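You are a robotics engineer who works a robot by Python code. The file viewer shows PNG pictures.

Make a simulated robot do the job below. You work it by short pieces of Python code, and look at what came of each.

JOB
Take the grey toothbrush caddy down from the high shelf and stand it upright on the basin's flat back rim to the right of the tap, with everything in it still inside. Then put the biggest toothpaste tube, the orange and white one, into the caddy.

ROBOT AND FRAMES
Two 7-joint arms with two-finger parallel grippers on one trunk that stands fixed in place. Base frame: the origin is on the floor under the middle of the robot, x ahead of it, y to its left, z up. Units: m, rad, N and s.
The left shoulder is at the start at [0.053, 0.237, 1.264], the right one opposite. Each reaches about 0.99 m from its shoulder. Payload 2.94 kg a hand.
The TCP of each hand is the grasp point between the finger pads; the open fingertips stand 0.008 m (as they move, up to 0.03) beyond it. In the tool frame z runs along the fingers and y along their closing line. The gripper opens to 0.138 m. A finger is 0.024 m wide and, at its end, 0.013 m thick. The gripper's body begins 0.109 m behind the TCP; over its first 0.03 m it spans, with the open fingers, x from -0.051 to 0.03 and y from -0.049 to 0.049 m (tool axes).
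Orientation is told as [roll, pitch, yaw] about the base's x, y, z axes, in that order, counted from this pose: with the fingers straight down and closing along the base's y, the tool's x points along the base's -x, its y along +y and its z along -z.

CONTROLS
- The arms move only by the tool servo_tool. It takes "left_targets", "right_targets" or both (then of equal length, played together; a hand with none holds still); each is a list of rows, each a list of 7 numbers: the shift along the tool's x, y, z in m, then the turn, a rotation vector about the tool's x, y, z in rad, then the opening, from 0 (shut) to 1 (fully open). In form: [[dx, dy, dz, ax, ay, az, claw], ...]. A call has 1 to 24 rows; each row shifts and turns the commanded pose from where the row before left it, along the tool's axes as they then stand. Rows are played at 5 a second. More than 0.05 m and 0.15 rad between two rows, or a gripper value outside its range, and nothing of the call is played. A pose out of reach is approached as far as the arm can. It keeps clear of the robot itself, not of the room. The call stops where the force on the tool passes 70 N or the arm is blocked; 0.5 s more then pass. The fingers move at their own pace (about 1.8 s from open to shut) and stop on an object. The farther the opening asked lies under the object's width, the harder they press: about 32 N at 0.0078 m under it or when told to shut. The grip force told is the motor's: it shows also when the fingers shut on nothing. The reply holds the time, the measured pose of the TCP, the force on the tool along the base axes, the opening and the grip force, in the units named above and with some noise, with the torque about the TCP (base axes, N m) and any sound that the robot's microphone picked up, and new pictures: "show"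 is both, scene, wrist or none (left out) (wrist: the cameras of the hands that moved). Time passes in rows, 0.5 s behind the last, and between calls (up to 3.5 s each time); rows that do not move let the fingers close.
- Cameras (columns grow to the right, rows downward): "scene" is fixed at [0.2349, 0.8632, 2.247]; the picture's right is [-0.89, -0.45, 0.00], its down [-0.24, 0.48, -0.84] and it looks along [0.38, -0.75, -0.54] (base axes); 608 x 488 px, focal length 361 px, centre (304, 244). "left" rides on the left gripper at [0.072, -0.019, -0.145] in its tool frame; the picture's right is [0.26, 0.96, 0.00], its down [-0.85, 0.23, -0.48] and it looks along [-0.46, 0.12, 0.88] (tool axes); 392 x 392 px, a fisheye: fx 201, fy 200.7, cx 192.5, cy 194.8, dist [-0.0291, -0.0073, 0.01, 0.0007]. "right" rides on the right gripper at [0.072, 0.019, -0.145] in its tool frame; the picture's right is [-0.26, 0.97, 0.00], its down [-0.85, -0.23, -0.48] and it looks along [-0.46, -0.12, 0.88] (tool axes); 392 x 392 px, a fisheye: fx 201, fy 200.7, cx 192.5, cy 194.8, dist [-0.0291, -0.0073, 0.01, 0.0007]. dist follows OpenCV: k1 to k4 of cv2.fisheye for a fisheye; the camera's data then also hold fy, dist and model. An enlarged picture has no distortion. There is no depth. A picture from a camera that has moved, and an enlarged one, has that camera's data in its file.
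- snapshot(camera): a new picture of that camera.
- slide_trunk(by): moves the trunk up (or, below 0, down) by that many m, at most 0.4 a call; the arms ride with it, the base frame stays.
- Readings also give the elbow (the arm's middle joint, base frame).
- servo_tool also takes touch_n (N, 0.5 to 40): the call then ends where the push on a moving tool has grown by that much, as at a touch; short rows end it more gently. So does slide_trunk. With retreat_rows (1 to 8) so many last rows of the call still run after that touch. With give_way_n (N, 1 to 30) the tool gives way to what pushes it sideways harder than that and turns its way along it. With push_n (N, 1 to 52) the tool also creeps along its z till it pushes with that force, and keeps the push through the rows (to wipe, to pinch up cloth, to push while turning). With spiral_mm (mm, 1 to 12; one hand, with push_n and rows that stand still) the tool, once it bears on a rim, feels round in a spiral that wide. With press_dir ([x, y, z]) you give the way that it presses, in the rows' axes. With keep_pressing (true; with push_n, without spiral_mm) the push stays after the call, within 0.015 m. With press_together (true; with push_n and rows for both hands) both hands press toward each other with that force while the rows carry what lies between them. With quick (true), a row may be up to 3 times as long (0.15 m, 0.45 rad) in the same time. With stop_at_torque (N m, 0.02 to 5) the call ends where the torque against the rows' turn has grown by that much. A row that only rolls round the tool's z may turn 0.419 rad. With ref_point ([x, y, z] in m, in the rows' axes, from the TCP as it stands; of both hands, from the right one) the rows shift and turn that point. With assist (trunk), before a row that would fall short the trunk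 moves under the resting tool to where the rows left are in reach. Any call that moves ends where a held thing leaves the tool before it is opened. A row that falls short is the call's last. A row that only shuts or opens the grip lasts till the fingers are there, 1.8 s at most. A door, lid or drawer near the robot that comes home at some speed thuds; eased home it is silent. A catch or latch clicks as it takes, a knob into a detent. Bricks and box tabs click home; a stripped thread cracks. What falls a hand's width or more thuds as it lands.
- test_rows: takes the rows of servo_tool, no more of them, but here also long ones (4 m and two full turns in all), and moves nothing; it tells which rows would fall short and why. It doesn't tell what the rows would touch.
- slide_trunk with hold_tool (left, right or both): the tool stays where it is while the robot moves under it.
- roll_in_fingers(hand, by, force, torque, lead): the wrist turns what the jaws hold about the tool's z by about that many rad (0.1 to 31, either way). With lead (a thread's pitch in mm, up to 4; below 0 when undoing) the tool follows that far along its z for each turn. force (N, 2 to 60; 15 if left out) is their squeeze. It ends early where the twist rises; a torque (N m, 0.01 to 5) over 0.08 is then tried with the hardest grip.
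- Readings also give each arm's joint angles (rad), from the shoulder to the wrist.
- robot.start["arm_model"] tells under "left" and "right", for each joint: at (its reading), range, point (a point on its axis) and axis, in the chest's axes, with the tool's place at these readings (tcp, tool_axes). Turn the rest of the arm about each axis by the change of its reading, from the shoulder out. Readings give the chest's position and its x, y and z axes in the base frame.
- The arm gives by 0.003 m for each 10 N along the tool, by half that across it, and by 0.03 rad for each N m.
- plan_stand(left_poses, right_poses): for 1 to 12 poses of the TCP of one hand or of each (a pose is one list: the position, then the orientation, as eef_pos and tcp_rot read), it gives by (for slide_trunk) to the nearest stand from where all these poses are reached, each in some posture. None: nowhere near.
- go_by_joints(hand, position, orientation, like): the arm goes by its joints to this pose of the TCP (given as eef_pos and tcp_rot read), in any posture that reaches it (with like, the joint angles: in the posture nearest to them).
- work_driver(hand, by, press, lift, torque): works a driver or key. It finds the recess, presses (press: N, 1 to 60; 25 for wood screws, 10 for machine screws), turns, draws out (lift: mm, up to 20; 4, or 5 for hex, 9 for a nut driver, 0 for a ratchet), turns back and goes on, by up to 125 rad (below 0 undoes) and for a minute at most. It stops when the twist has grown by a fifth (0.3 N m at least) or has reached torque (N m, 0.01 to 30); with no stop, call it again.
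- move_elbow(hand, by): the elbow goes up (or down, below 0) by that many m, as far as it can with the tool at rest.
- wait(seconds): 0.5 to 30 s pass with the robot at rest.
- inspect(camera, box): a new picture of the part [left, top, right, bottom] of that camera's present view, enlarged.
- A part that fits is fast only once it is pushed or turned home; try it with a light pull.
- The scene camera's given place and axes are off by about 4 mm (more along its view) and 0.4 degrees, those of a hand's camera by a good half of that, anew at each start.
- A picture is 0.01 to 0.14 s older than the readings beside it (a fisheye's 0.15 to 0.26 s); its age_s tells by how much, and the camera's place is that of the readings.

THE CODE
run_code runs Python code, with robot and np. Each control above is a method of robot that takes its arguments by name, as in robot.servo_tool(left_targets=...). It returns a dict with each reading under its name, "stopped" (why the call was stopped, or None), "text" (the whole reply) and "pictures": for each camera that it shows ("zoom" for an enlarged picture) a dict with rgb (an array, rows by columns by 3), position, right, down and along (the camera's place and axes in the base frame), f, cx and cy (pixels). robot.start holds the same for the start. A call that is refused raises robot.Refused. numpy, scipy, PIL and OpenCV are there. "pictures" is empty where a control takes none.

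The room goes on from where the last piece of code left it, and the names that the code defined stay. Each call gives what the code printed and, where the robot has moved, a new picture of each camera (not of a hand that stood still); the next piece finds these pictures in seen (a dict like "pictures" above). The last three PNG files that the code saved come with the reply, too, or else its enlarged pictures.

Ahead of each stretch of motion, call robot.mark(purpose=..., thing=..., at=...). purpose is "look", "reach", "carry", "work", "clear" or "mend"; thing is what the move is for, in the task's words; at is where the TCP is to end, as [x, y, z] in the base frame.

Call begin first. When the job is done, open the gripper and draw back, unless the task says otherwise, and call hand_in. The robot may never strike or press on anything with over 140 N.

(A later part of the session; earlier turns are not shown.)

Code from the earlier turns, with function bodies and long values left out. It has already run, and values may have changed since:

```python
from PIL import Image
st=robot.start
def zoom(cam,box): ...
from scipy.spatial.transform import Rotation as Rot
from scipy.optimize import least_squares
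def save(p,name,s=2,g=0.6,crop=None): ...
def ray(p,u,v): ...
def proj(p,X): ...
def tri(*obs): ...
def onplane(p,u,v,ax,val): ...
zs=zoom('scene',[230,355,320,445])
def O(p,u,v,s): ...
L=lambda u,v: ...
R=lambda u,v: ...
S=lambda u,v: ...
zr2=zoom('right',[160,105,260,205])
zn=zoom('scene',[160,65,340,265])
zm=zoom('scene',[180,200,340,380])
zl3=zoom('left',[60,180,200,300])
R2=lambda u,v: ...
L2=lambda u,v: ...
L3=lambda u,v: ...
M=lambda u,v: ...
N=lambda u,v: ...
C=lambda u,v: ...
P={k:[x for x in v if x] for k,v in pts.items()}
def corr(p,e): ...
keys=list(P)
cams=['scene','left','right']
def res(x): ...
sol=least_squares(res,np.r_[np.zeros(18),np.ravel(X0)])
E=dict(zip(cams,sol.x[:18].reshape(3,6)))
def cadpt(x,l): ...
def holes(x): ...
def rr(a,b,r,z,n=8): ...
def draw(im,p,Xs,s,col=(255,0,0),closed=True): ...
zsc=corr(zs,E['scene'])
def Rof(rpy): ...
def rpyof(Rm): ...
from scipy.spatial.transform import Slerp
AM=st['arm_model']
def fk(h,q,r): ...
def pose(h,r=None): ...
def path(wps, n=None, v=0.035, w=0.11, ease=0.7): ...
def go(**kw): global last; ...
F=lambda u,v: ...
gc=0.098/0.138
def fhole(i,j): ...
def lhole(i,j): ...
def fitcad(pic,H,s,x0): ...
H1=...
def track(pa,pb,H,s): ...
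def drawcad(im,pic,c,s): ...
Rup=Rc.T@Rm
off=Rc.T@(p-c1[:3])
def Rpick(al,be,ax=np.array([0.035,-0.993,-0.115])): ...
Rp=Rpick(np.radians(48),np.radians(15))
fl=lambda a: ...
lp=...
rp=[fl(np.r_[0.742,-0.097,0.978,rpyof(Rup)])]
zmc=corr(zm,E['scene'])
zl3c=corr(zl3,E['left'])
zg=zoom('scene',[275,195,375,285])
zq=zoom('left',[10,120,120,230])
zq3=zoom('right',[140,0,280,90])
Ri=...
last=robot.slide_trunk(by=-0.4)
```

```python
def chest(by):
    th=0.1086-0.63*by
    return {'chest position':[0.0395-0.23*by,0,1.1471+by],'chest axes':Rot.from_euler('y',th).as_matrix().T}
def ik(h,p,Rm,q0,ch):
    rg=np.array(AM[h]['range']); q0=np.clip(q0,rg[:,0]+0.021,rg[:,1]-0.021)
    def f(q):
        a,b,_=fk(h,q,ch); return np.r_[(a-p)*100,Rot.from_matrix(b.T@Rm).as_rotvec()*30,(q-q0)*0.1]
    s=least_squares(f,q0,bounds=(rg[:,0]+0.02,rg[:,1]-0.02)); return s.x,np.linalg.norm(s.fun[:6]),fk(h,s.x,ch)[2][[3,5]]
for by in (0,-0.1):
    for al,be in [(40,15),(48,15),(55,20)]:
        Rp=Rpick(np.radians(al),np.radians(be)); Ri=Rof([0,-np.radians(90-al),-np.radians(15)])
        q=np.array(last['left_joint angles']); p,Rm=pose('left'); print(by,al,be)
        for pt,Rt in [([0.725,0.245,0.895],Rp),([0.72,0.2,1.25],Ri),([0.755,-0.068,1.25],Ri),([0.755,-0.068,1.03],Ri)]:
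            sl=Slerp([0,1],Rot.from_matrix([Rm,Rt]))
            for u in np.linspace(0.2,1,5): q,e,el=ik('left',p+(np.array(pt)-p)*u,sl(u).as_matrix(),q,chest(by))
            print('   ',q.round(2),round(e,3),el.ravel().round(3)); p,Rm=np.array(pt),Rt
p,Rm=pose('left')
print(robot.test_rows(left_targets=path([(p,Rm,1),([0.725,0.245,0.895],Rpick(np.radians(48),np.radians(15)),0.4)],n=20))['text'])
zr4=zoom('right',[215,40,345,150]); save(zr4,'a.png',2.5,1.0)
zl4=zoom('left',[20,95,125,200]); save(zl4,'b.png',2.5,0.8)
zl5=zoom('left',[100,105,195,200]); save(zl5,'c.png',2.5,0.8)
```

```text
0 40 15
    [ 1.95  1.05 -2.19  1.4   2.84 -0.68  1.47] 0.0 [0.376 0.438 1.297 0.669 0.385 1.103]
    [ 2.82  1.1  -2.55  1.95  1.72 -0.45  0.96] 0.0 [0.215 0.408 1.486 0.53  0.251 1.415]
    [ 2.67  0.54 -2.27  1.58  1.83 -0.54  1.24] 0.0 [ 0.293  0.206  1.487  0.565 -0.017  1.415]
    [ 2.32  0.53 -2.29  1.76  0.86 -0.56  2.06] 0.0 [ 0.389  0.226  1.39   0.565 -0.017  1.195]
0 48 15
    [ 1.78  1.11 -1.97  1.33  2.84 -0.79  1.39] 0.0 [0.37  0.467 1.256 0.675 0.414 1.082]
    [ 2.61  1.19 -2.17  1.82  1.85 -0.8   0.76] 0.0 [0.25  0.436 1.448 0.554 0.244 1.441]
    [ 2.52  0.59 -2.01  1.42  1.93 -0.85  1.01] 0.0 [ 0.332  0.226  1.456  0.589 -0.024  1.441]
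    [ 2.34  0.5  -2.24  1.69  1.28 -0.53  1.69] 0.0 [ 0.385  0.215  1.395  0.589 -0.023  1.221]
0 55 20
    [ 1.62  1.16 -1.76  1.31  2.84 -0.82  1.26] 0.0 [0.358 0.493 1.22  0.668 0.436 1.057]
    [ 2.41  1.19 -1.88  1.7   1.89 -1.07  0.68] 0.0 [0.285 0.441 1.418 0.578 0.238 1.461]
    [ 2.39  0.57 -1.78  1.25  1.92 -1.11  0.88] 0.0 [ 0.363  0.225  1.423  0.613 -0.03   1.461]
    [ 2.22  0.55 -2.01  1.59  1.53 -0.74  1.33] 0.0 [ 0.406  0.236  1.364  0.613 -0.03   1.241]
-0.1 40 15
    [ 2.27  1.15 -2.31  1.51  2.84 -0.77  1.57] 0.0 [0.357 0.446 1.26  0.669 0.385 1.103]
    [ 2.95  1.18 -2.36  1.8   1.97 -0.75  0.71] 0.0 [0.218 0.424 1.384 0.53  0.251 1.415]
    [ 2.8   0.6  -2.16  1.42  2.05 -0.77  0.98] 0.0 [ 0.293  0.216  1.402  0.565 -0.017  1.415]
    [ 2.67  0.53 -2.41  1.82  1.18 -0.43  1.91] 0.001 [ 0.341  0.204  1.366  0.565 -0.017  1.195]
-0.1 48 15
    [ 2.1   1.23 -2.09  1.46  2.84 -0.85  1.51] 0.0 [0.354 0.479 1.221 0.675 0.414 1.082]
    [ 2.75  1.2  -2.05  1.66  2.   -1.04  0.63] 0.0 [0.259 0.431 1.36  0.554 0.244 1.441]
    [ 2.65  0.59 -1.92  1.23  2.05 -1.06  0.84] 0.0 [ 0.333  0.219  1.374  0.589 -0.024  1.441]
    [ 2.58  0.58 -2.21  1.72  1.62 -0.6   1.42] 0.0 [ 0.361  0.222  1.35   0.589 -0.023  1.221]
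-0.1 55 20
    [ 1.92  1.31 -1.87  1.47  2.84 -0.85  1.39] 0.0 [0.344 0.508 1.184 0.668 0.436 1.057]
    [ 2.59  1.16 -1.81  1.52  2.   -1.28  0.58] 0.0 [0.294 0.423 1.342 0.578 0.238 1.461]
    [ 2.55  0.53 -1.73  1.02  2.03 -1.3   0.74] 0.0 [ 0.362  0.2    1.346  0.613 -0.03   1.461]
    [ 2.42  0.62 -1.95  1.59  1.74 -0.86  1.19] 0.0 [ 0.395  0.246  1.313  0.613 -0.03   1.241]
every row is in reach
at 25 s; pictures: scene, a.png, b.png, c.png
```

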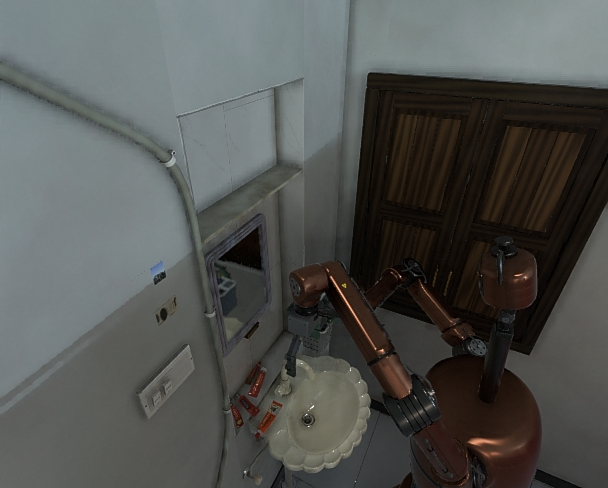

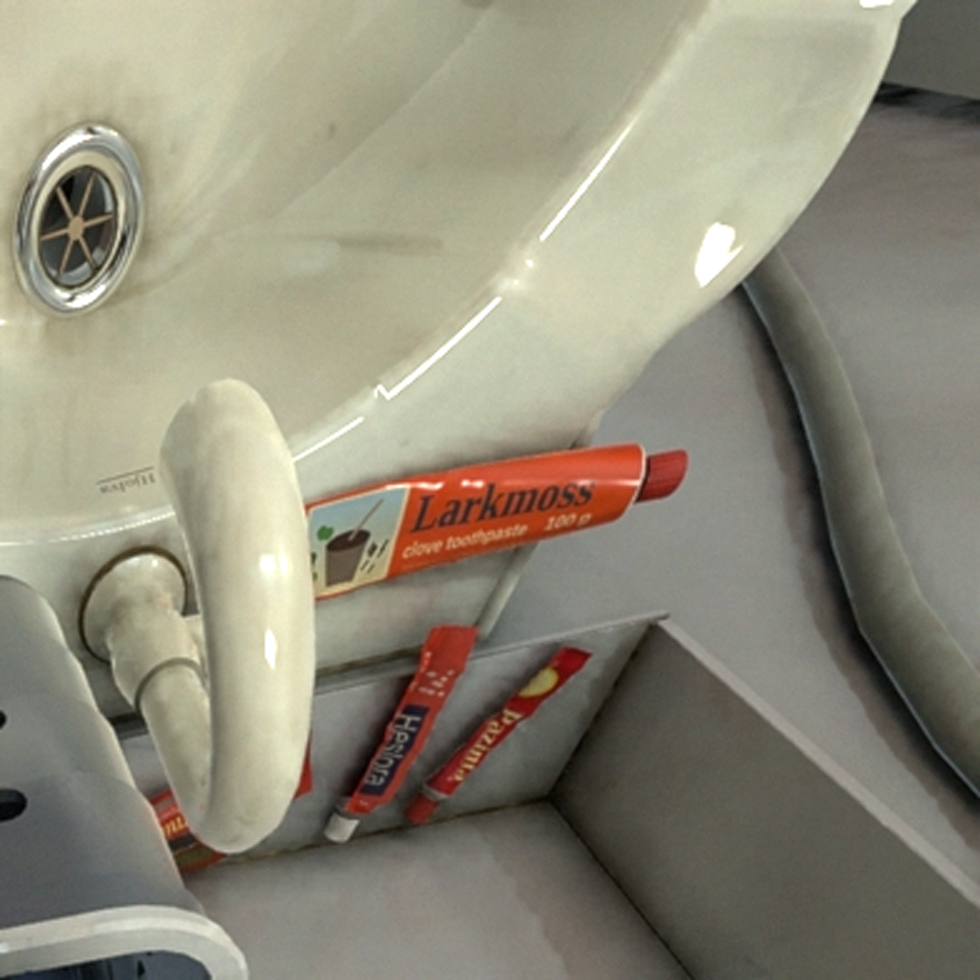

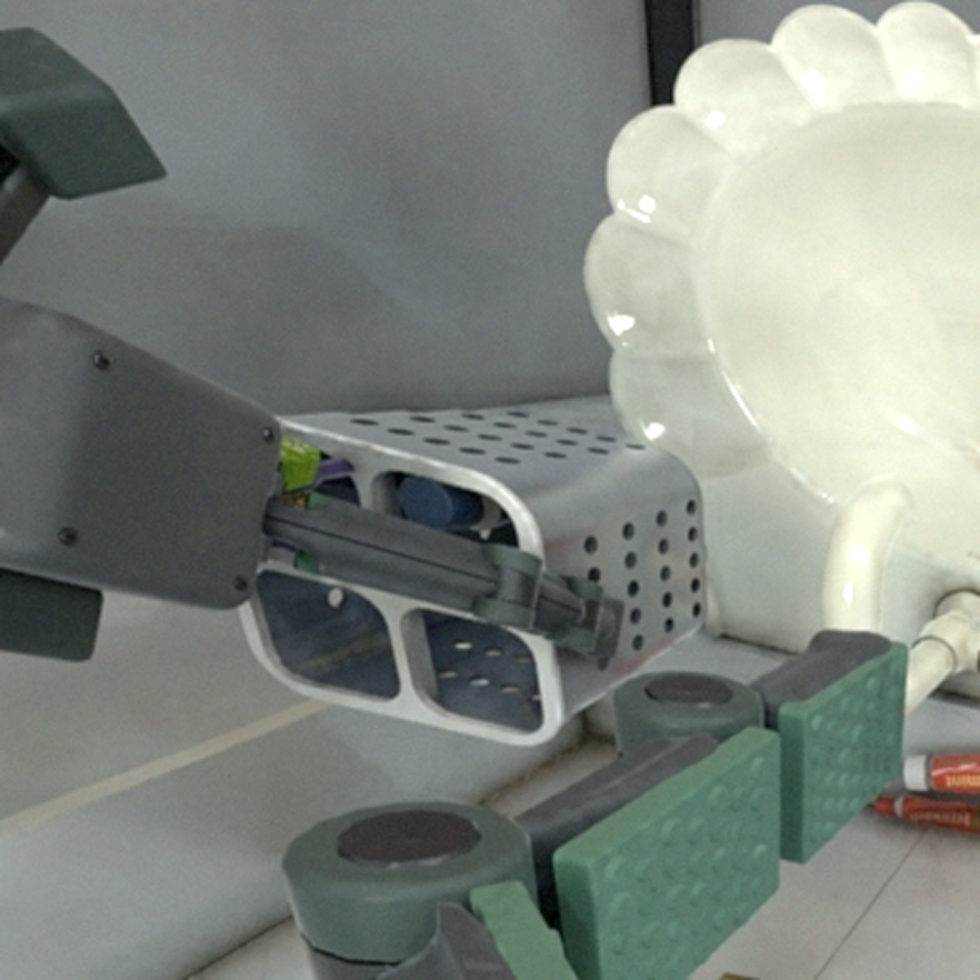

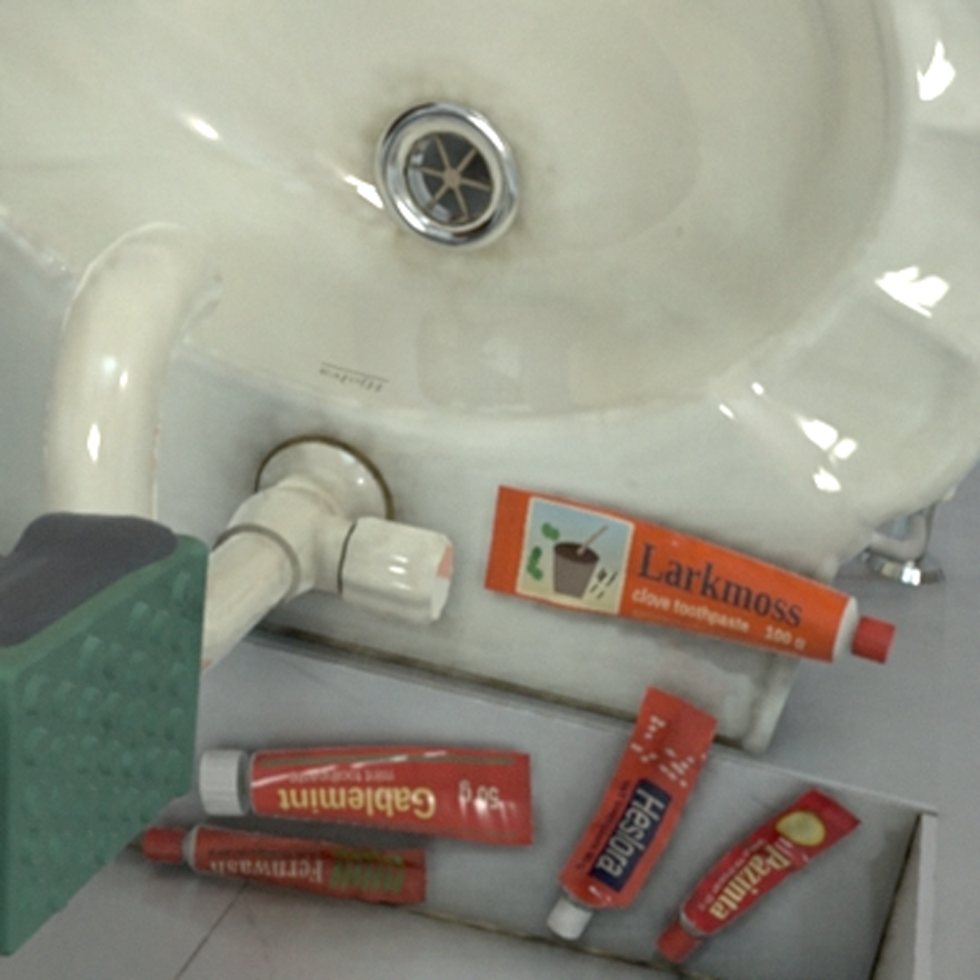

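```python
R4=lambda u,v:O(zr4,u,v,2.5); L5=lambda u,v:O(zl5,u,v,2.5)
zr4['cam']='right'; zl5['cam']='left'; zq3['cam']='right'; Q3=lambda u,v:O(zq3,u,v,2.5)
P['drain']+=[R4(76,226),L5(452,179),Q3(427,337)]
P['label_br']+=[R4(385,579),L5(619,614),Q3(641,585)]
P['label_fr']+=[R4(410,488),L5(635,522),Q3(646,506)]
P['hes1']+=[R4(431,627),L5(650,686),Q3(674,619)]
P['paz1']+=[R4(561,647),L5(815,788),Q3(774,639)]
P['paz2']+=[R4(592,654),L5(861,824),Q3(800,648)]
P['niche']+=[R4(667,616),L5(936,811),Q3(847,617)]
P['cap_end']+=[R4(680,471),L5(891,644),Q3(821,492)]
sol=least_squares(res,sol.x); print(sol.cost); E=dict(zip(cams,sol.x[:18].reshape(3,6))); print(E)
X=dict(zip(keys,sol.x[18:].reshape(-1,3)))
for k in keys: print(k,X[k])
zr4c=corr(zr4,E['right']); zl5c=corr(zl5,E['left']); zr2c=corr(zr2,E['right']); zsc=corr(zs,E['scene'])
th=np.linspace(0,2*np.pi,40)
ob=[(zr4c,[(81,620),(95,575),(140,549),(180,562),(100,658)],2.5),(zl5c,[(257,482),(275,450),(320,437),(365,456),(391,510)],2.5),(zsc,[(700,434),(750,428),(786,385),(772,335)],2)]
def fr(x): return [np.linalg.norm(onplane(pc,*O(pc,u,v,s)[1:],2,x[2])[:2]-x[:2])-x[3] for pc,l,s in ob for u,v in l]
s=least_squares(fr,[0.73,0.03,0.86,0.027]); print('tap base ring',s.x,s.fun)
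im=save(zr2,'a.png',2.5,1.0); draw(im,zr2c,np.array([0.739,-0.095,0])+rr(0.046,0.049,0.016,0.86),2.5); Image.fromarray(im).save('a.png')
```

```text
40.21359199496166
{'scene': array([-0.0001,  0.0058, -0.0013, -0.0022,  0.006 ,  0.0002]), 'left': array([-0.0034,  0.0029,  0.0036, -0.006 ,  0.0035, -0.0007]), 'right': array([-0.0004, -0.0024,  0.0016, -0.0069, -0.0028, -0.0007])}
drain [0.6317 0.0273 0.7073]
crimp_front [0.7146 0.0959 0.8599]
crimp_back [0.7592 0.0956 0.8612]
label_fl [0.7161 0.1088 0.8595]
label_br [0.7532 0.1533 0.8684]
label_fr [0.7143 0.1527 0.8661]
cap_end [0.7306 0.2668 0.8815]
gab1 [0.8208 0.1275 0.8812]
gab2 [0.8614 0.1362 0.8864]
hes1 [0.7722 0.1732 0.8897]
paz1 [0.8013 0.2498 0.8878]
paz2 [0.8153 0.2745 0.8804]
niche [0.8032 0.3063 0.8771]
nicheR [ 0.8014 -0.2702  0.8781]
mirBL [0.8892 0.17   1.2252]
hole1 [0.8916 0.0449 1.1346]
hole2 [ 0.8836 -0.008   1.1464]
rimR [ 0.8033 -0.1685  0.8568]
shelfL [0.801  0.2993 1.7569]
shelfR [ 0.8031 -0.2683  1.7563]
topL [0.8031 0.306  2.0625]
topR [ 0.8019 -0.2698  2.0618]
shelfRB [ 0.9165 -0.2654  1.7563]
nicheLB [0.9161 0.2991 0.8771]
tap base ring [0.7404 0.0274 0.8612 0.0273] [-0.0005  0.0011 -0.0001  0.0008 -0.0001  0.0005 -0.0002 -0.0004  0.0001 -0.0004  0.0001 -0.0003 -0.0005 -0.0001]
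at 25 s; pictures: a.png
```

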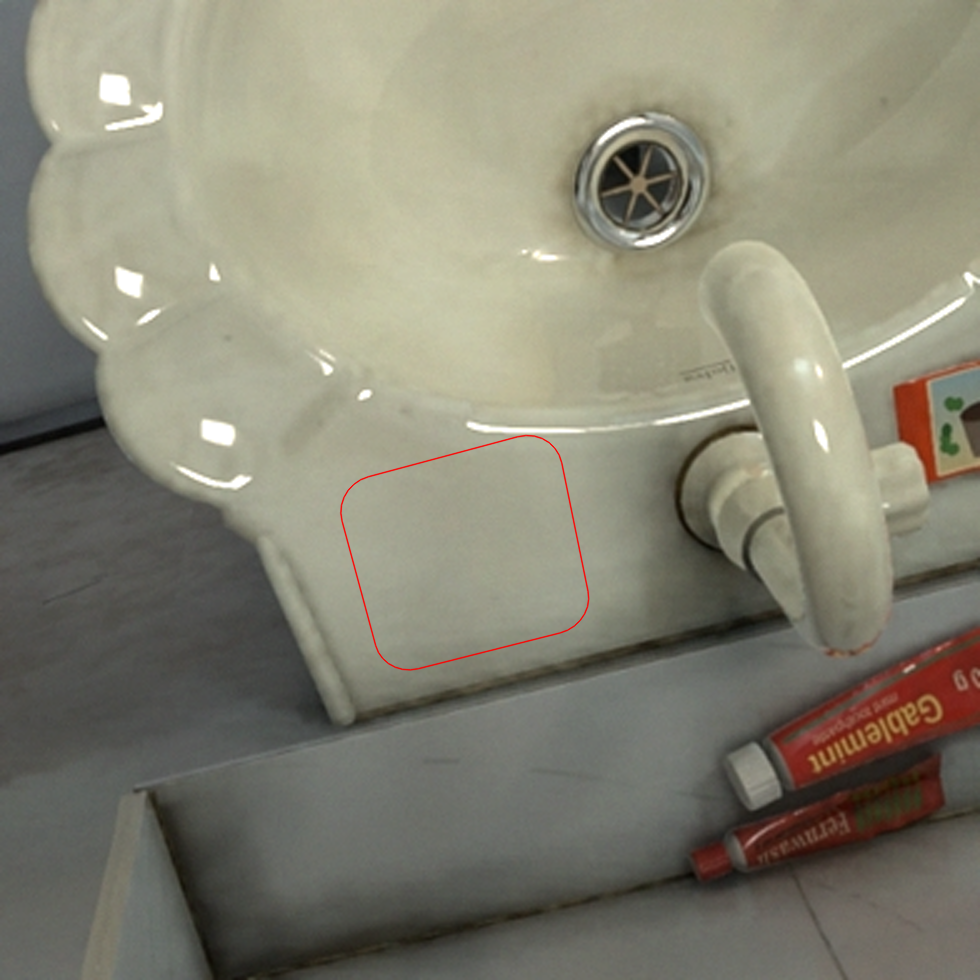

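```python
robot.mark(purpose='carry',thing='grey toothbrush caddy',at=[0.743,-0.1,0.977])
p,Rm=pose('right')
tgt=np.array([0.742,-0.099,0.892])+off
rows=path([(p,Rm,gc),(tgt+[-0.018,0,0.075],Rup,gc),(tgt,Rup,gc)],n=11,ease=0.85)
t=robot.test_rows(right_targets=rows)['text']; print(t)
if 'every row is in reach' in t:
    r=go(right_targets=rows)
    pl4=robot.snapshot(camera='right')['pictures']['right']; save(pl4,'a.png',2.5)
    zl6=zoom('left',[55,105,135,185]); save(zl6,'b.png',2.5,0.8)
    zs6=zoom('scene',[255,315,335,395]); save(zs6,'c.png',2,0.8)
```

```text
every row is in reach
t: 27.7
left_eef_pos: [0.5364, 0.2489, 1.4344]
left_tcp_rot: [0.0, -0.028, 0.001]
left_force: [-0.6, -0.7, -1.3]
left_torque: [0.0, 0.03, -0.02]
left_grip_width: 0.1378
left_finger_force: 0.0
left_joint angles: [2.8, 0.897, -2.149, 1.0, 2.553, -2.014, 0.525]
left_elbow: [0.2309, 0.3273, 1.5106]
right_eef_pos: [0.743, -0.102, 1.0119]
right_tcp_rot: [-0.076, -0.525, 0.061]
right_force: [-0.6, 0.8, 0.0]
right_torque: [0.01, -0.03, -0.02]
right_grip_width: 0.1156
right_finger_force: 31.7
right_joint angles: [1.682, 0.86, -1.363, 1.773, 1.189, -1.389, 1.283]
right_elbow: [0.4191, -0.3967, 1.2192]
right joints allow a turn about the tool's z of: [2.269, -4.363]
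trunk travel left (down, up): [-0.317, 0.417]
chest position: [0.0393, 0.0015, 1.1475]
chest axes: [[0.9941, 0.0, -0.1081], [0.0, 1.0, 0.0001], [0.1081, -0.0001, 0.9941]]
at 28 s; pictures: scene, right, a.png, b.png, c.png
```

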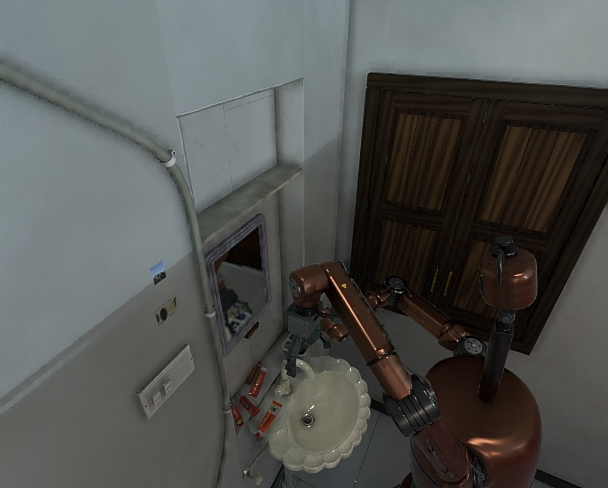

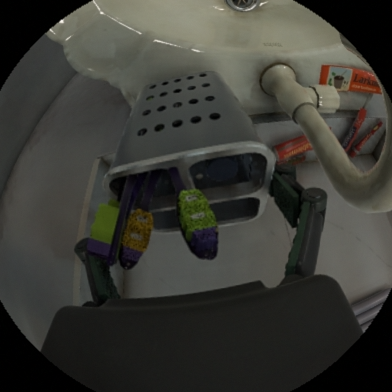

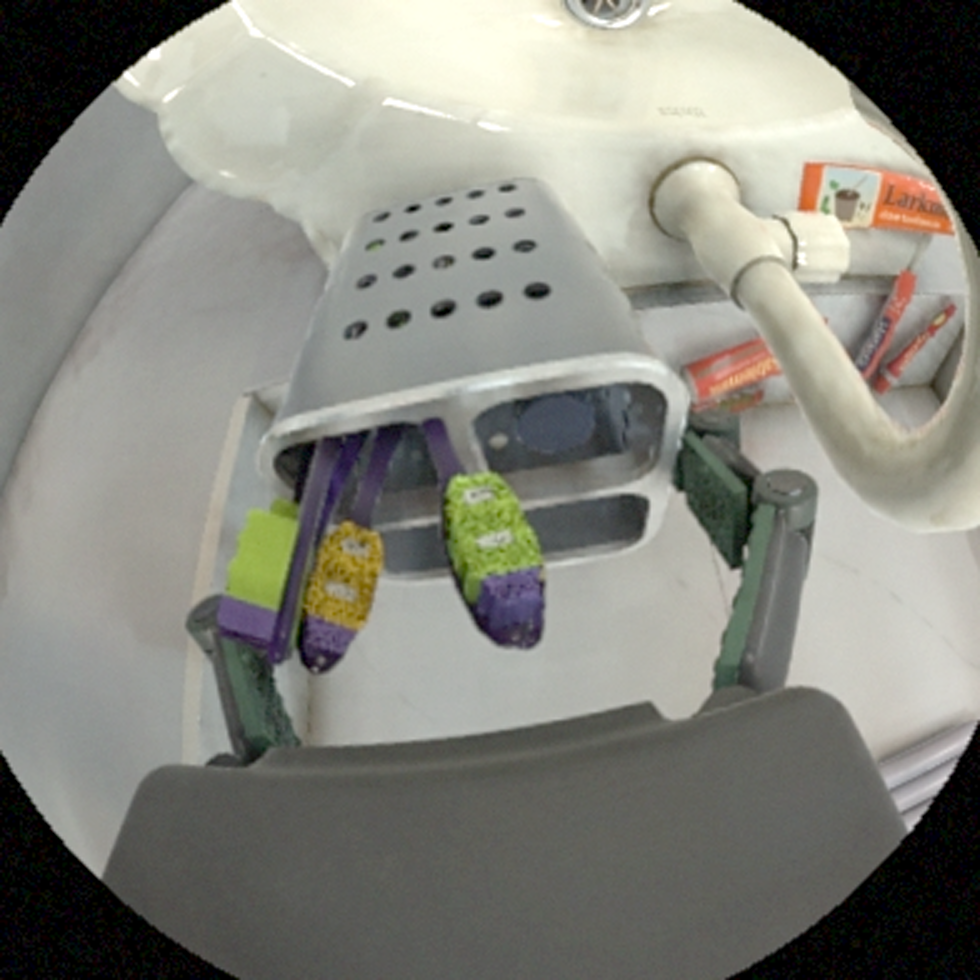

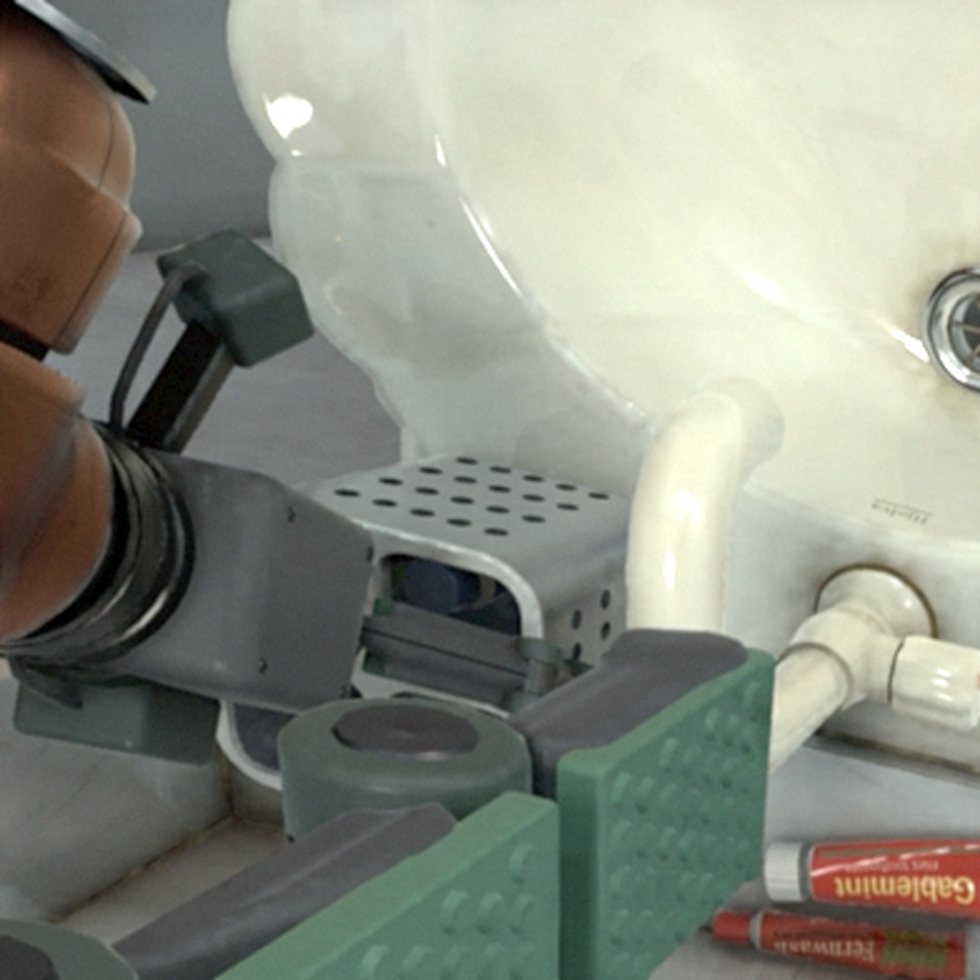

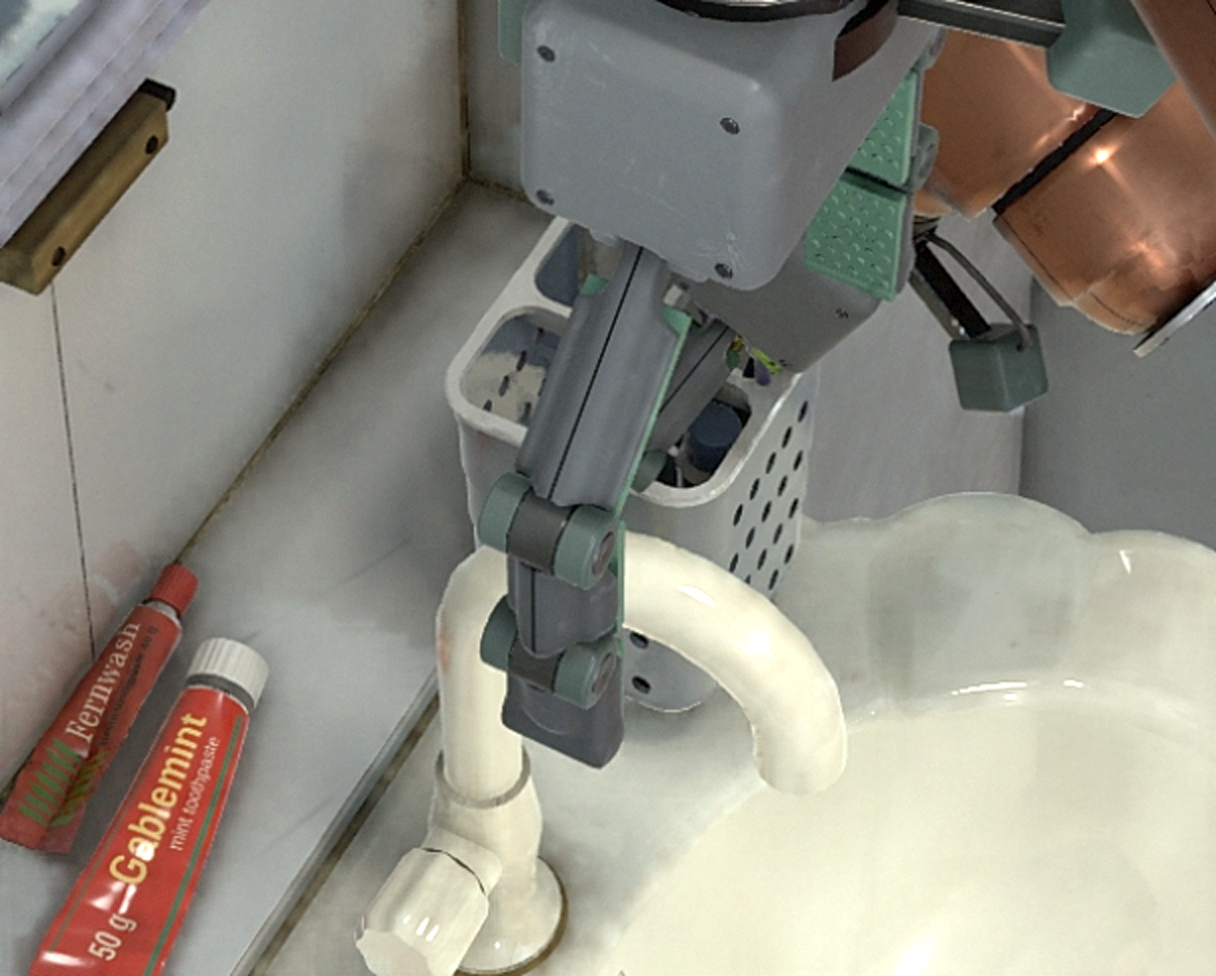

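```python
c4,e=fitcad(pl4,H1,2.5,[0.74,-0.1,0.89,0,0,0]); print(c4,e)
for z in (0.856,0.862):
    print(z)
    for n,uv in dict(ringR=(651,208),ringF=(700,158),wall1=(630,290),wall2=(705,282),bead=(303,230),bead2=(330,268),bowl=(490,127),bowl2=(385,101),crimpF=(806,163)).items():
        print('  ',n,onplane(pl4,*O(pl4,*uv,2.5)[1:],2,z))
print(tri(O(pl4,247,392,2.5),R2(135,788),L2(138,593)))
print(tri(O(pl4,806,163,2.5),R(365,528),L5(499,486),Q3(561,528)))
```

```text
[ 0.7435 -0.0998  0.8927  0.0013  0.0001 -0.0036] 0.8598711657682843
0.856
   ringR [0.7444 0.0039 0.856 ]
   ringF [0.7136 0.0327 0.856 ]
   wall1 [ 0.8026 -0.0094  0.856 ]
   wall2 [0.8024 0.0417 0.856 ]
   bead [ 0.713  -0.1819  0.856 ]
   bead2 [ 0.7424 -0.1777  0.856 ]
   bowl [ 0.684  -0.0741  0.856 ]
   bowl2 [ 0.6571 -0.1176  0.856 ]
   crimpF [0.7146 0.1033 0.856 ]
0.862
   ringR [0.7411 0.0018 0.862 ]
   ringF [0.711  0.0299 0.862 ]
   wall1 [ 0.7978 -0.0112  0.862 ]
   wall2 [0.7976 0.0387 0.862 ]
   bead [ 0.7104 -0.1794  0.862 ]
   bead2 [ 0.7391 -0.1753  0.862 ]
   bowl [ 0.6821 -0.0743  0.862 ]
   bowl2 [ 0.6559 -0.1167  0.862 ]
   crimpF [0.712  0.0988 0.862 ]
(array([ 0.7907, -0.2617,  0.8891]), array([0.0068, 0.0027, 0.0078]))
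(array([0.7075, 0.0966, 0.8671]), array([0.0028, 0.0023, 0.0036, 0.0017]))
at 28 s; pictures: none, as the robot has not moved
```

```python
robot.mark(purpose='carry',thing='grey toothbrush caddy',at=[0.74,-0.1,0.978])
p,Rm=pose('right')
steps=[[-0.0015,0.001,-0.004]]*2+[[0,0,-0.005]]*2+[[0,0,-0.004],[0,0,-0.003]]+[[0,0,-0.0016]]*12
rows=[fl(np.r_[Rm.T@np.array(s),0,0,0,gc]) for s in steps]
r=go(right_targets=rows,touch_n=3.5)
pl5=robot.snapshot(camera='right')['pictures']['right']; save(pl5,'a.png',2.5)
zr5=zoom('right',[110,40,260,150]); save(zr5,'b.png',2.5,1.0)
zs6=zoom('scene',[255,315,335,395]); save(zs6,'c.png',2,0.8)
```

```text
t: 30.6
left_eef_pos: [0.5364, 0.249, 1.4341]
left_tcp_rot: [0.0, -0.028, 0.001]
left_force: [-0.1, -0.6, 0.2]
left_torque: [0.03, 0.02, -0.03]
left_grip_width: 0.1378
left_finger_force: 0.1
left_joint angles: [2.798, 0.897, -2.149, 0.997, 2.552, -2.014, 0.525]
left_elbow: [0.2309, 0.3273, 1.5106]
right_eef_pos: [0.7406, -0.1003, 0.981]
right_tcp_rot: [-0.074, -0.522, 0.061]
right_force: [-1.8, -0.6, 1.8]
right_torque: [0.05, 0.13, 0.03]
right_grip_width: 0.1156
right_finger_force: 31.9
right_joint angles: [1.651, 0.852, -1.396, 1.787, 1.15, -1.356, 1.316]
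right_elbow: [0.4248, -0.3949, 1.207]
right joints allow a turn about the tool's z of: [2.967, -4.363]
trunk travel left (down, up): [-0.318, 0.416]
chest position: [0.0391, 0.0016, 1.147]
chest axes: [[0.9941, 0.0, -0.108], [0.0, 1.0, 0.0], [0.108, 0.0, 0.9941]]
stopped in row 12 (right hand): the force on the tool changed by as much as was asked; the commanded pose now lies on the row's line, as far along as the tool got
at 31 s; pictures: scene, right, a.png, b.png, c.png
```

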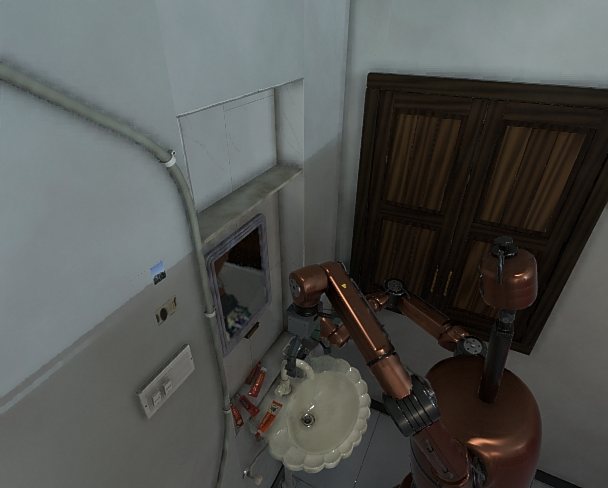

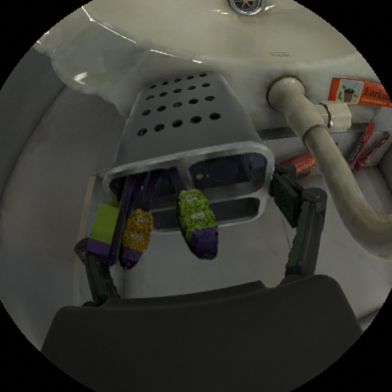

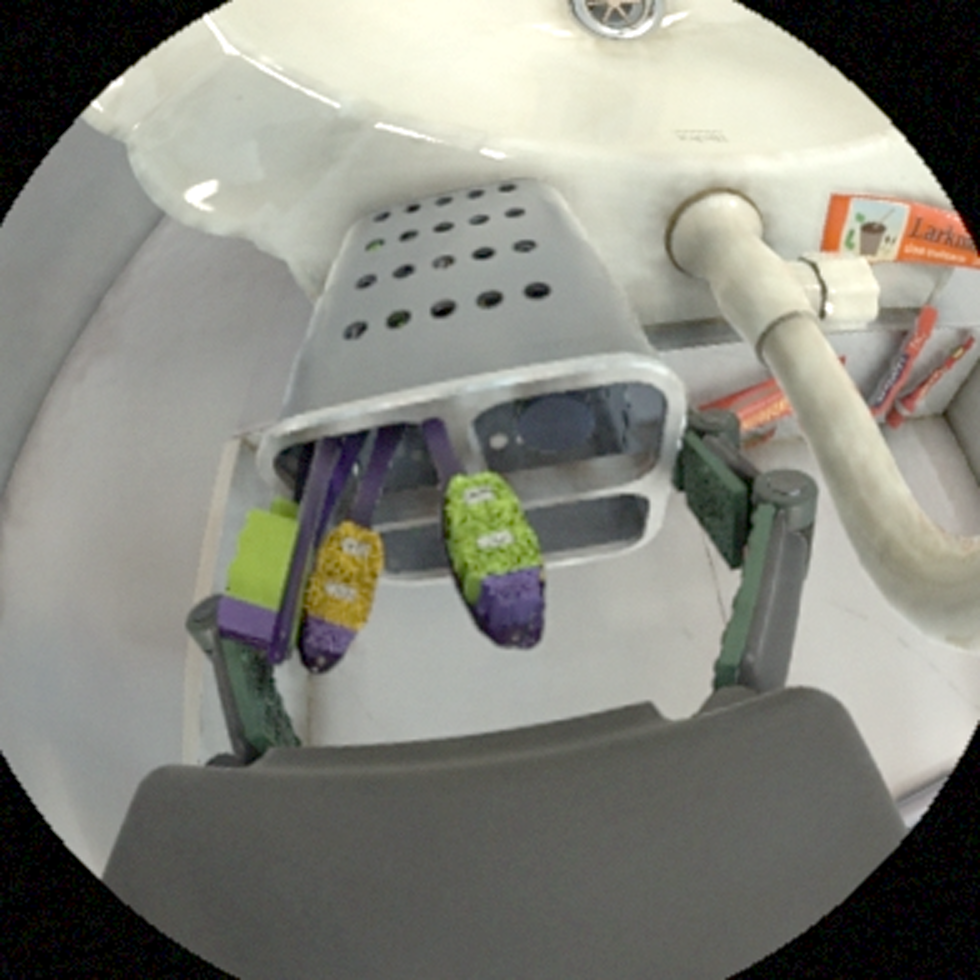

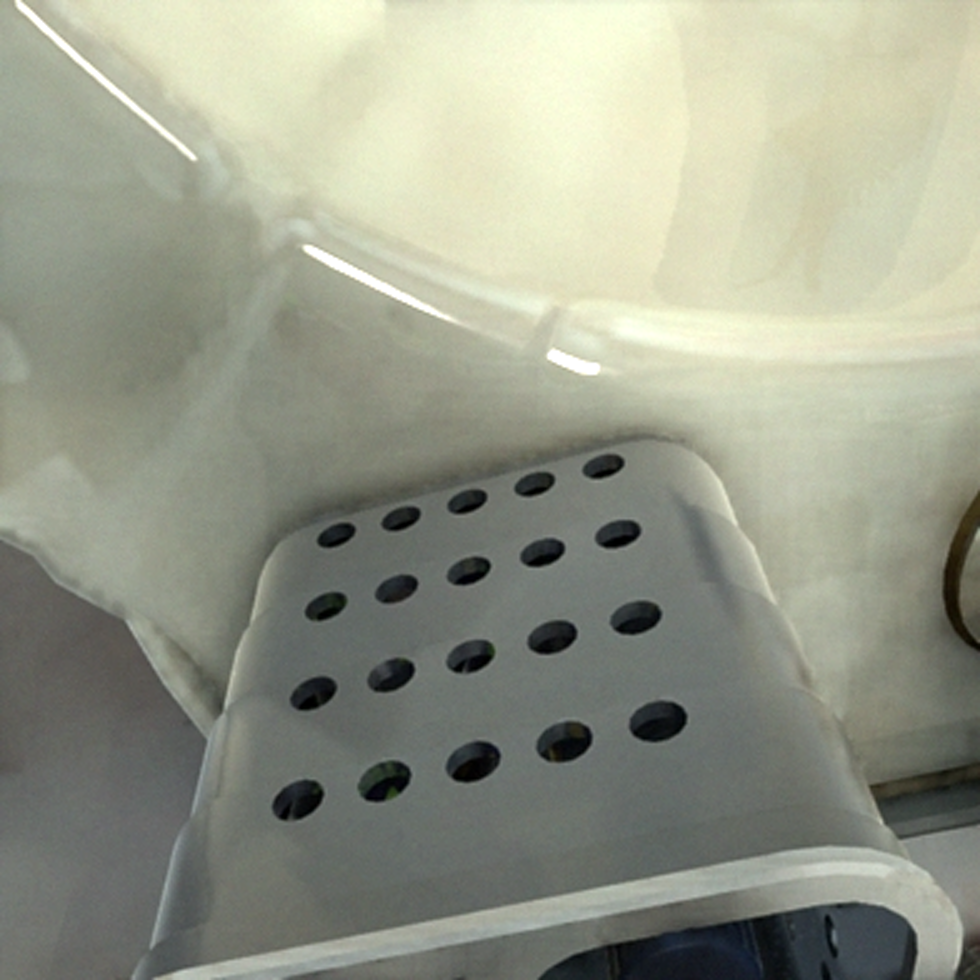

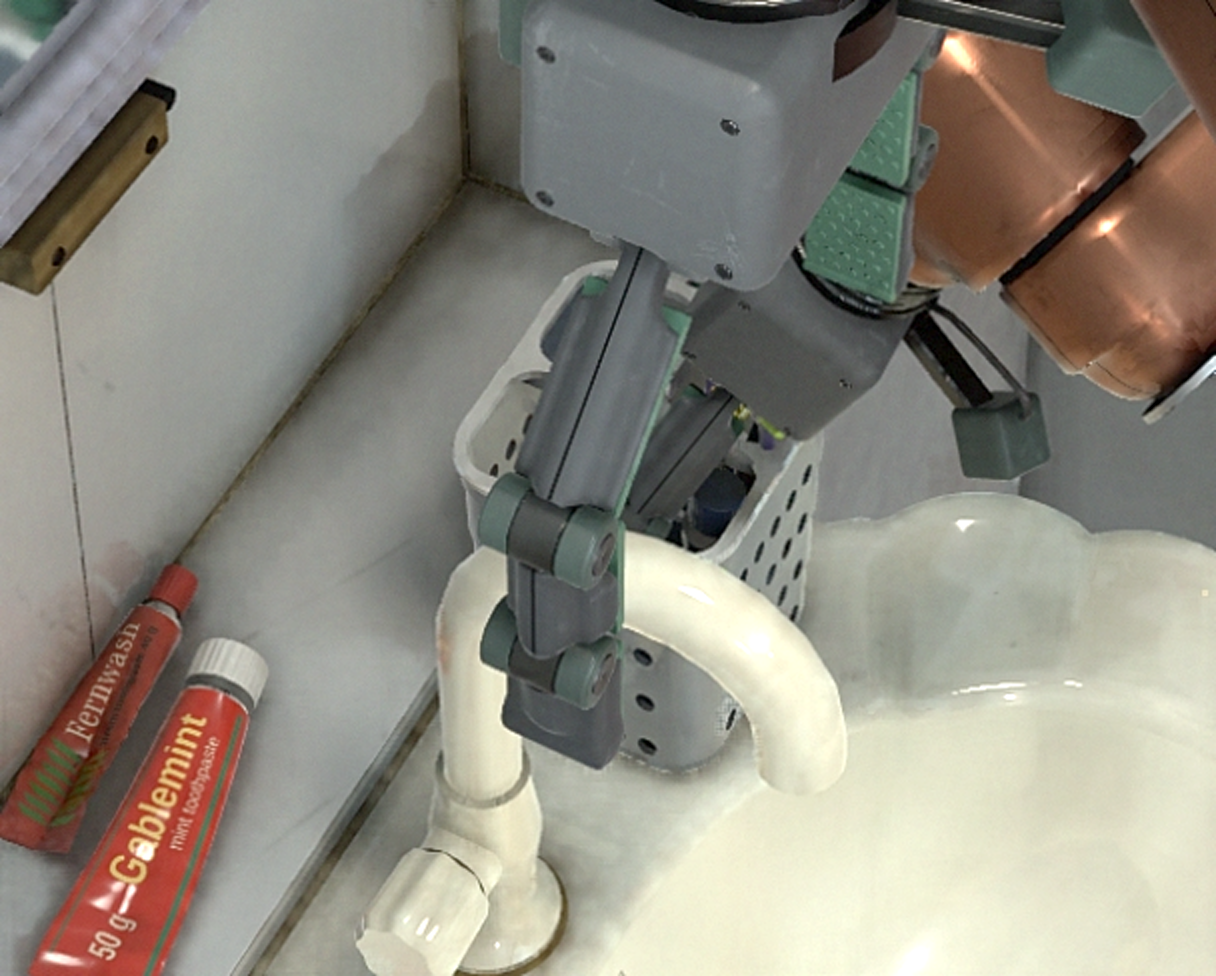

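```python
robot.mark(purpose='clear',thing='grey toothbrush caddy',at=[0.62,-0.29,1.14])
r=go(right_targets=[[0,0,0,0,0,0,0.985]])
pl6=robot.snapshot(camera='right')['pictures']['right']; save(pl6,'a.png',2.5)
znc=corr(zn,E['scene']); zmc=corr(zm,E['scene'])
print('room corner',onplane(znc,*N(1065,200)[1:],0,0.799),onplane(zmc,*M(986,750)[1:],0,0.799))
for k in ('crimp_front','crimp_back','cap_end','hes1'): print(k,X[k])
```

```text
t: 31.3
left_eef_pos: [0.5365, 0.249, 1.4342]
left_tcp_rot: [0.0, -0.028, 0.001]
left_force: [-0.5, 0.0, 0.6]
left_mean force: [-0.03, 0.15, 0.19]
left_torque: [0.01, 0.0, 0.01]
left_grip_width: 0.1378
left_finger_force: 0.1
left_joint angles: [2.798, 0.897, -2.149, 0.997, 2.552, -2.014, 0.525]
left_elbow: [0.2309, 0.3273, 1.5106]
right_eef_pos: [0.7393, -0.0998, 0.9816]
right_tcp_rot: [-0.077, -0.533, 0.062]
right_force: [-0.6, 0.4, 0.2]
right_mean force: [0.06, -0.24, 0.51]
right_torque: [0.0, 0.02, 0.0]
right_grip_width: 0.1354
right_finger_force: 0.0
right_joint angles: [1.649, 0.853, -1.4, 1.798, 1.133, -1.356, 1.328]
right_elbow: [0.4231, -0.3958, 1.21]
right joints allow a turn about the tool's z of: [2.967, -4.363]
trunk travel left (down, up): [-0.318, 0.416]
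chest position: [0.0392, 0.0016, 1.1471]
chest axes: [[0.9941, 0.0001, -0.1081], [-0.0001, 1.0, 0.0], [0.1081, 0.0, 0.9941]]
room corner [ 0.799  -0.6346  1.9092] [ 0.799  -0.6329  0.5107]
crimp_front [0.7146 0.0959 0.8599]
crimp_back [0.7592 0.0956 0.8612]
cap_end [0.7306 0.2668 0.8815]
hes1 [0.7722 0.1732 0.8897]
at 31 s; pictures: scene, right, a.png
```

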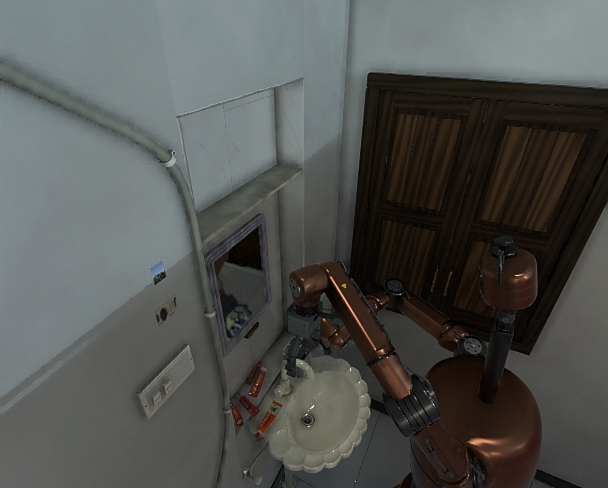

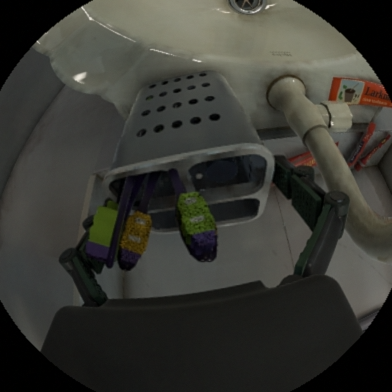

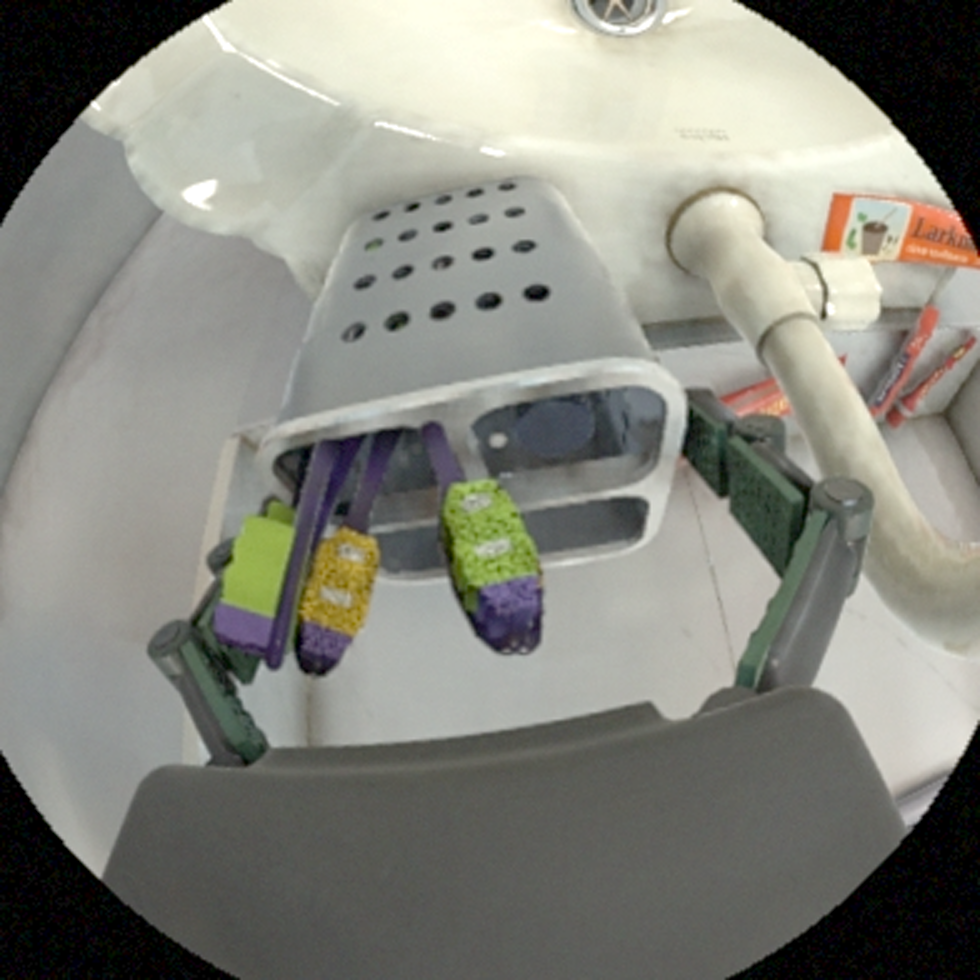

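```python
def sim(h,rows,r=None):
    r=r or last; q=np.array(r[h+'_joint angles']); p,Rm=pose(h,r); out=[]
    for w in rows:
        p=p+Rm@w[:3]; Rm=Rm@Rot.from_rotvec(w[3:6]).as_matrix(); q,e,el=ik(h,p,Rm,q,r); out.append((q,e,el,p,Rm))
    return out
def camat(h,p,Rm):
    s=st['pictures'][h]; p0,R0_=pose(h,st); T=Rm@R0_.T; c={k:v for k,v in s.items() if k!='rgb'}
    c['position']=p+T@(s['position']-p0)
    for k in('right','down','along'): c[k]=T@s[k]
    return c
p,Rm=pose('right')
for pt,pit,yaw in [([0.66,-0.27,1.14],30,35),([0.68,-0.27,1.14],30,30),([0.66,-0.27,1.16],35,20),([0.62,-0.28,1.18],35,10)]:
    Re=Rof([0,-np.radians(pit),np.radians(yaw)])
    rows=path([(p,Rm,1),(p+[-0.005,0,0.06],Rm,1),(p+[-0.012,-0.004,0.115],Rm,1),(pt,Re,1)],n=20)
    o=sim('right',rows)[-1]; print(o[0].round(2),o[2].ravel(),proj(camat('right',np.array(pt),Re),[[0.766,-0.072,0.994],[0.766,-0.072,1.06]]).ravel())
# tube geometry, on the known rim height
zl5c=corr(zl5,E['left']); zsc=corr(zs,E['scene'])
for n,uvl,uvs,z in [('crimpF',(499,486),(692,543),0.864),('crimpB',(485,590),(593,493),0.864),('shF',(851,597),(478,858),0.882),('shB',(832,660),(412,809),0.882),('cap',(891,644),(411,886),0.885)]:
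    print(n,onplane(zl5c,*L5(*uvl)[1:],2,z),onplane(zsc,*S(*uvs)[1:],2,z))
```

```text
[ 1.64  1.44 -1.07  1.92  1.78 -1.29  0.3 ] [ 0.2746 -0.5468  1.2676  0.5548 -0.3437  1.3626] [252.6243 170.5469 262.6373 197.7327]
[ 1.65  1.4  -1.09  1.88  1.72 -1.3   0.39] [ 0.2888 -0.5376  1.2672  0.5688 -0.3343  1.3626] [265.5991 159.4171 277.5691 186.884 ]
[ 1.68  1.48 -1.1   2.04  1.6  -1.25  0.67] [ 0.2629 -0.5509  1.2763  0.5215 -0.3205  1.3706] [269.8394 138.1498 282.373  164.5469]
[ 1.74  1.54 -1.1   2.16  1.58 -1.35  0.91] [ 0.2404 -0.5581  1.2897  0.4749 -0.3056  1.3906] [278.2765 132.7877 290.7764 156.8807]
crimpF [0.7138 0.0964 0.864 ] [0.7134 0.0982 0.864 ]
crimpB [0.7596 0.0967 0.864 ] [0.7582 0.0971 0.864 ]
shF [0.7153 0.246  0.882 ] [0.7147 0.2481 0.882 ]
shB [0.7442 0.2447 0.882 ] [0.7452 0.2436 0.882 ]
cap [0.7296 0.2667 0.885 ] [0.7293 0.2685 0.885 ]
at 31 s; pictures: none, as the robot has not moved
```

```python
sc=corr(st['pictures']['scene'],E['scene'])
print(tri((sc,349,297),(corr(st['pictures']['right'],E['right']),89,186)))
# how well does my IK predict the elbow?
r_old={'right_joint angles':[1.972,0.972,-1.199,1.895,1.527,-1.649,1.309],'right_eef_pos':[0.6504,-0.0941,1.2012],'right_tcp_rot':[-0.074,-0.525,0.061],**chest(0)}
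a,b=pose('right',r_old); print(sim('right',path([(a,b,1),(p,Rm,1)],n=8),r_old)[-1][:3])
for pt,pit,yaw in [([0.70,-0.22,1.30],25,30),([0.70,-0.22,1.22],20,40),([0.70,-0.24,1.25],20,30),([0.70,-0.24,1.18],15,30),([0.70,-0.26,1.32],25,10),([0.70,-0.25,1.25],15,20)]:
    Re=Rof([0,-np.radians(pit),np.radians(yaw)])
    rows=path([(p,Rm,1),(p+[-0.005,0,0.06],Rm,1),(p+[-0.012,-0.004,0.115],Rm,1),(pt,Re,1)],n=20)
    oo=sim('right',rows); o=oo[-1]; print(pt,o[0].round(2),o[2].ravel(),min(x[2][0,1] for x in oo).round(3),proj(camat('right',np.array(pt),Re),[[0.766,-0.072,0.994],[0.766,-0.072,1.06]]).ravel().round())
zw=zoom('scene',[335,215,495,345]); save(zw,'a.png',2,0.5)
```

```text
(array([ 0.6971, -0.6217,  0.9026]), array([0.003, 0.003]))
(array([ 1.6579,  0.8551, -1.4103,  1.7973,  1.1383, -1.3497,  1.3322]), np.float64(1.833925089226281e-05), array([[ 0.4231, -0.395 ,  1.2119],
       [ 0.6081, -0.0882,  1.2023]]))
[0.7, -0.22, 1.3] [ 1.97  1.09 -1.04  1.39  1.79 -1.7   0.32] [ 0.3548 -0.4379  1.3357  0.606  -0.2743  1.533 ] -0.438 [230. 113. 238. 128.]
[0.7, -0.22, 1.22] [ 1.86  1.11 -1.06  1.46  1.83 -1.66  0.16] [ 0.3621 -0.4512  1.3034  0.6327 -0.2765  1.4615] -0.451 [232. 150. 240. 170.]
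[0.7, -0.24, 1.25] [ 1.91  1.11 -1.07  1.43  1.8  -1.71  0.3 ] [ 0.3563 -0.4489  1.3184  0.6239 -0.284   1.4915] -0.449 [246. 137. 255. 154.]
[0.7, -0.24, 1.18] [ 1.83  1.11 -1.12  1.5   1.79 -1.68  0.32] [ 0.3635 -0.4549  1.2944  0.6424 -0.2733  1.4283] -0.455 [258. 166. 270. 187.]
[0.7, -0.26, 1.32] [ 2.03  1.11 -1.1   1.39  1.7  -1.76  0.61] [ 0.3449 -0.4396  1.3494  0.5931 -0.2789  1.553 ] -0.44 [257.  92. 268. 104.]
[0.7, -0.25, 1.25] [ 1.95  1.06 -1.11  1.35  1.78 -1.8   0.44] [ 0.3648 -0.4309  1.3268  0.6375 -0.2728  1.4983] -0.431 [261. 138. 272. 154.]
at 31 s; pictures: a.png
```

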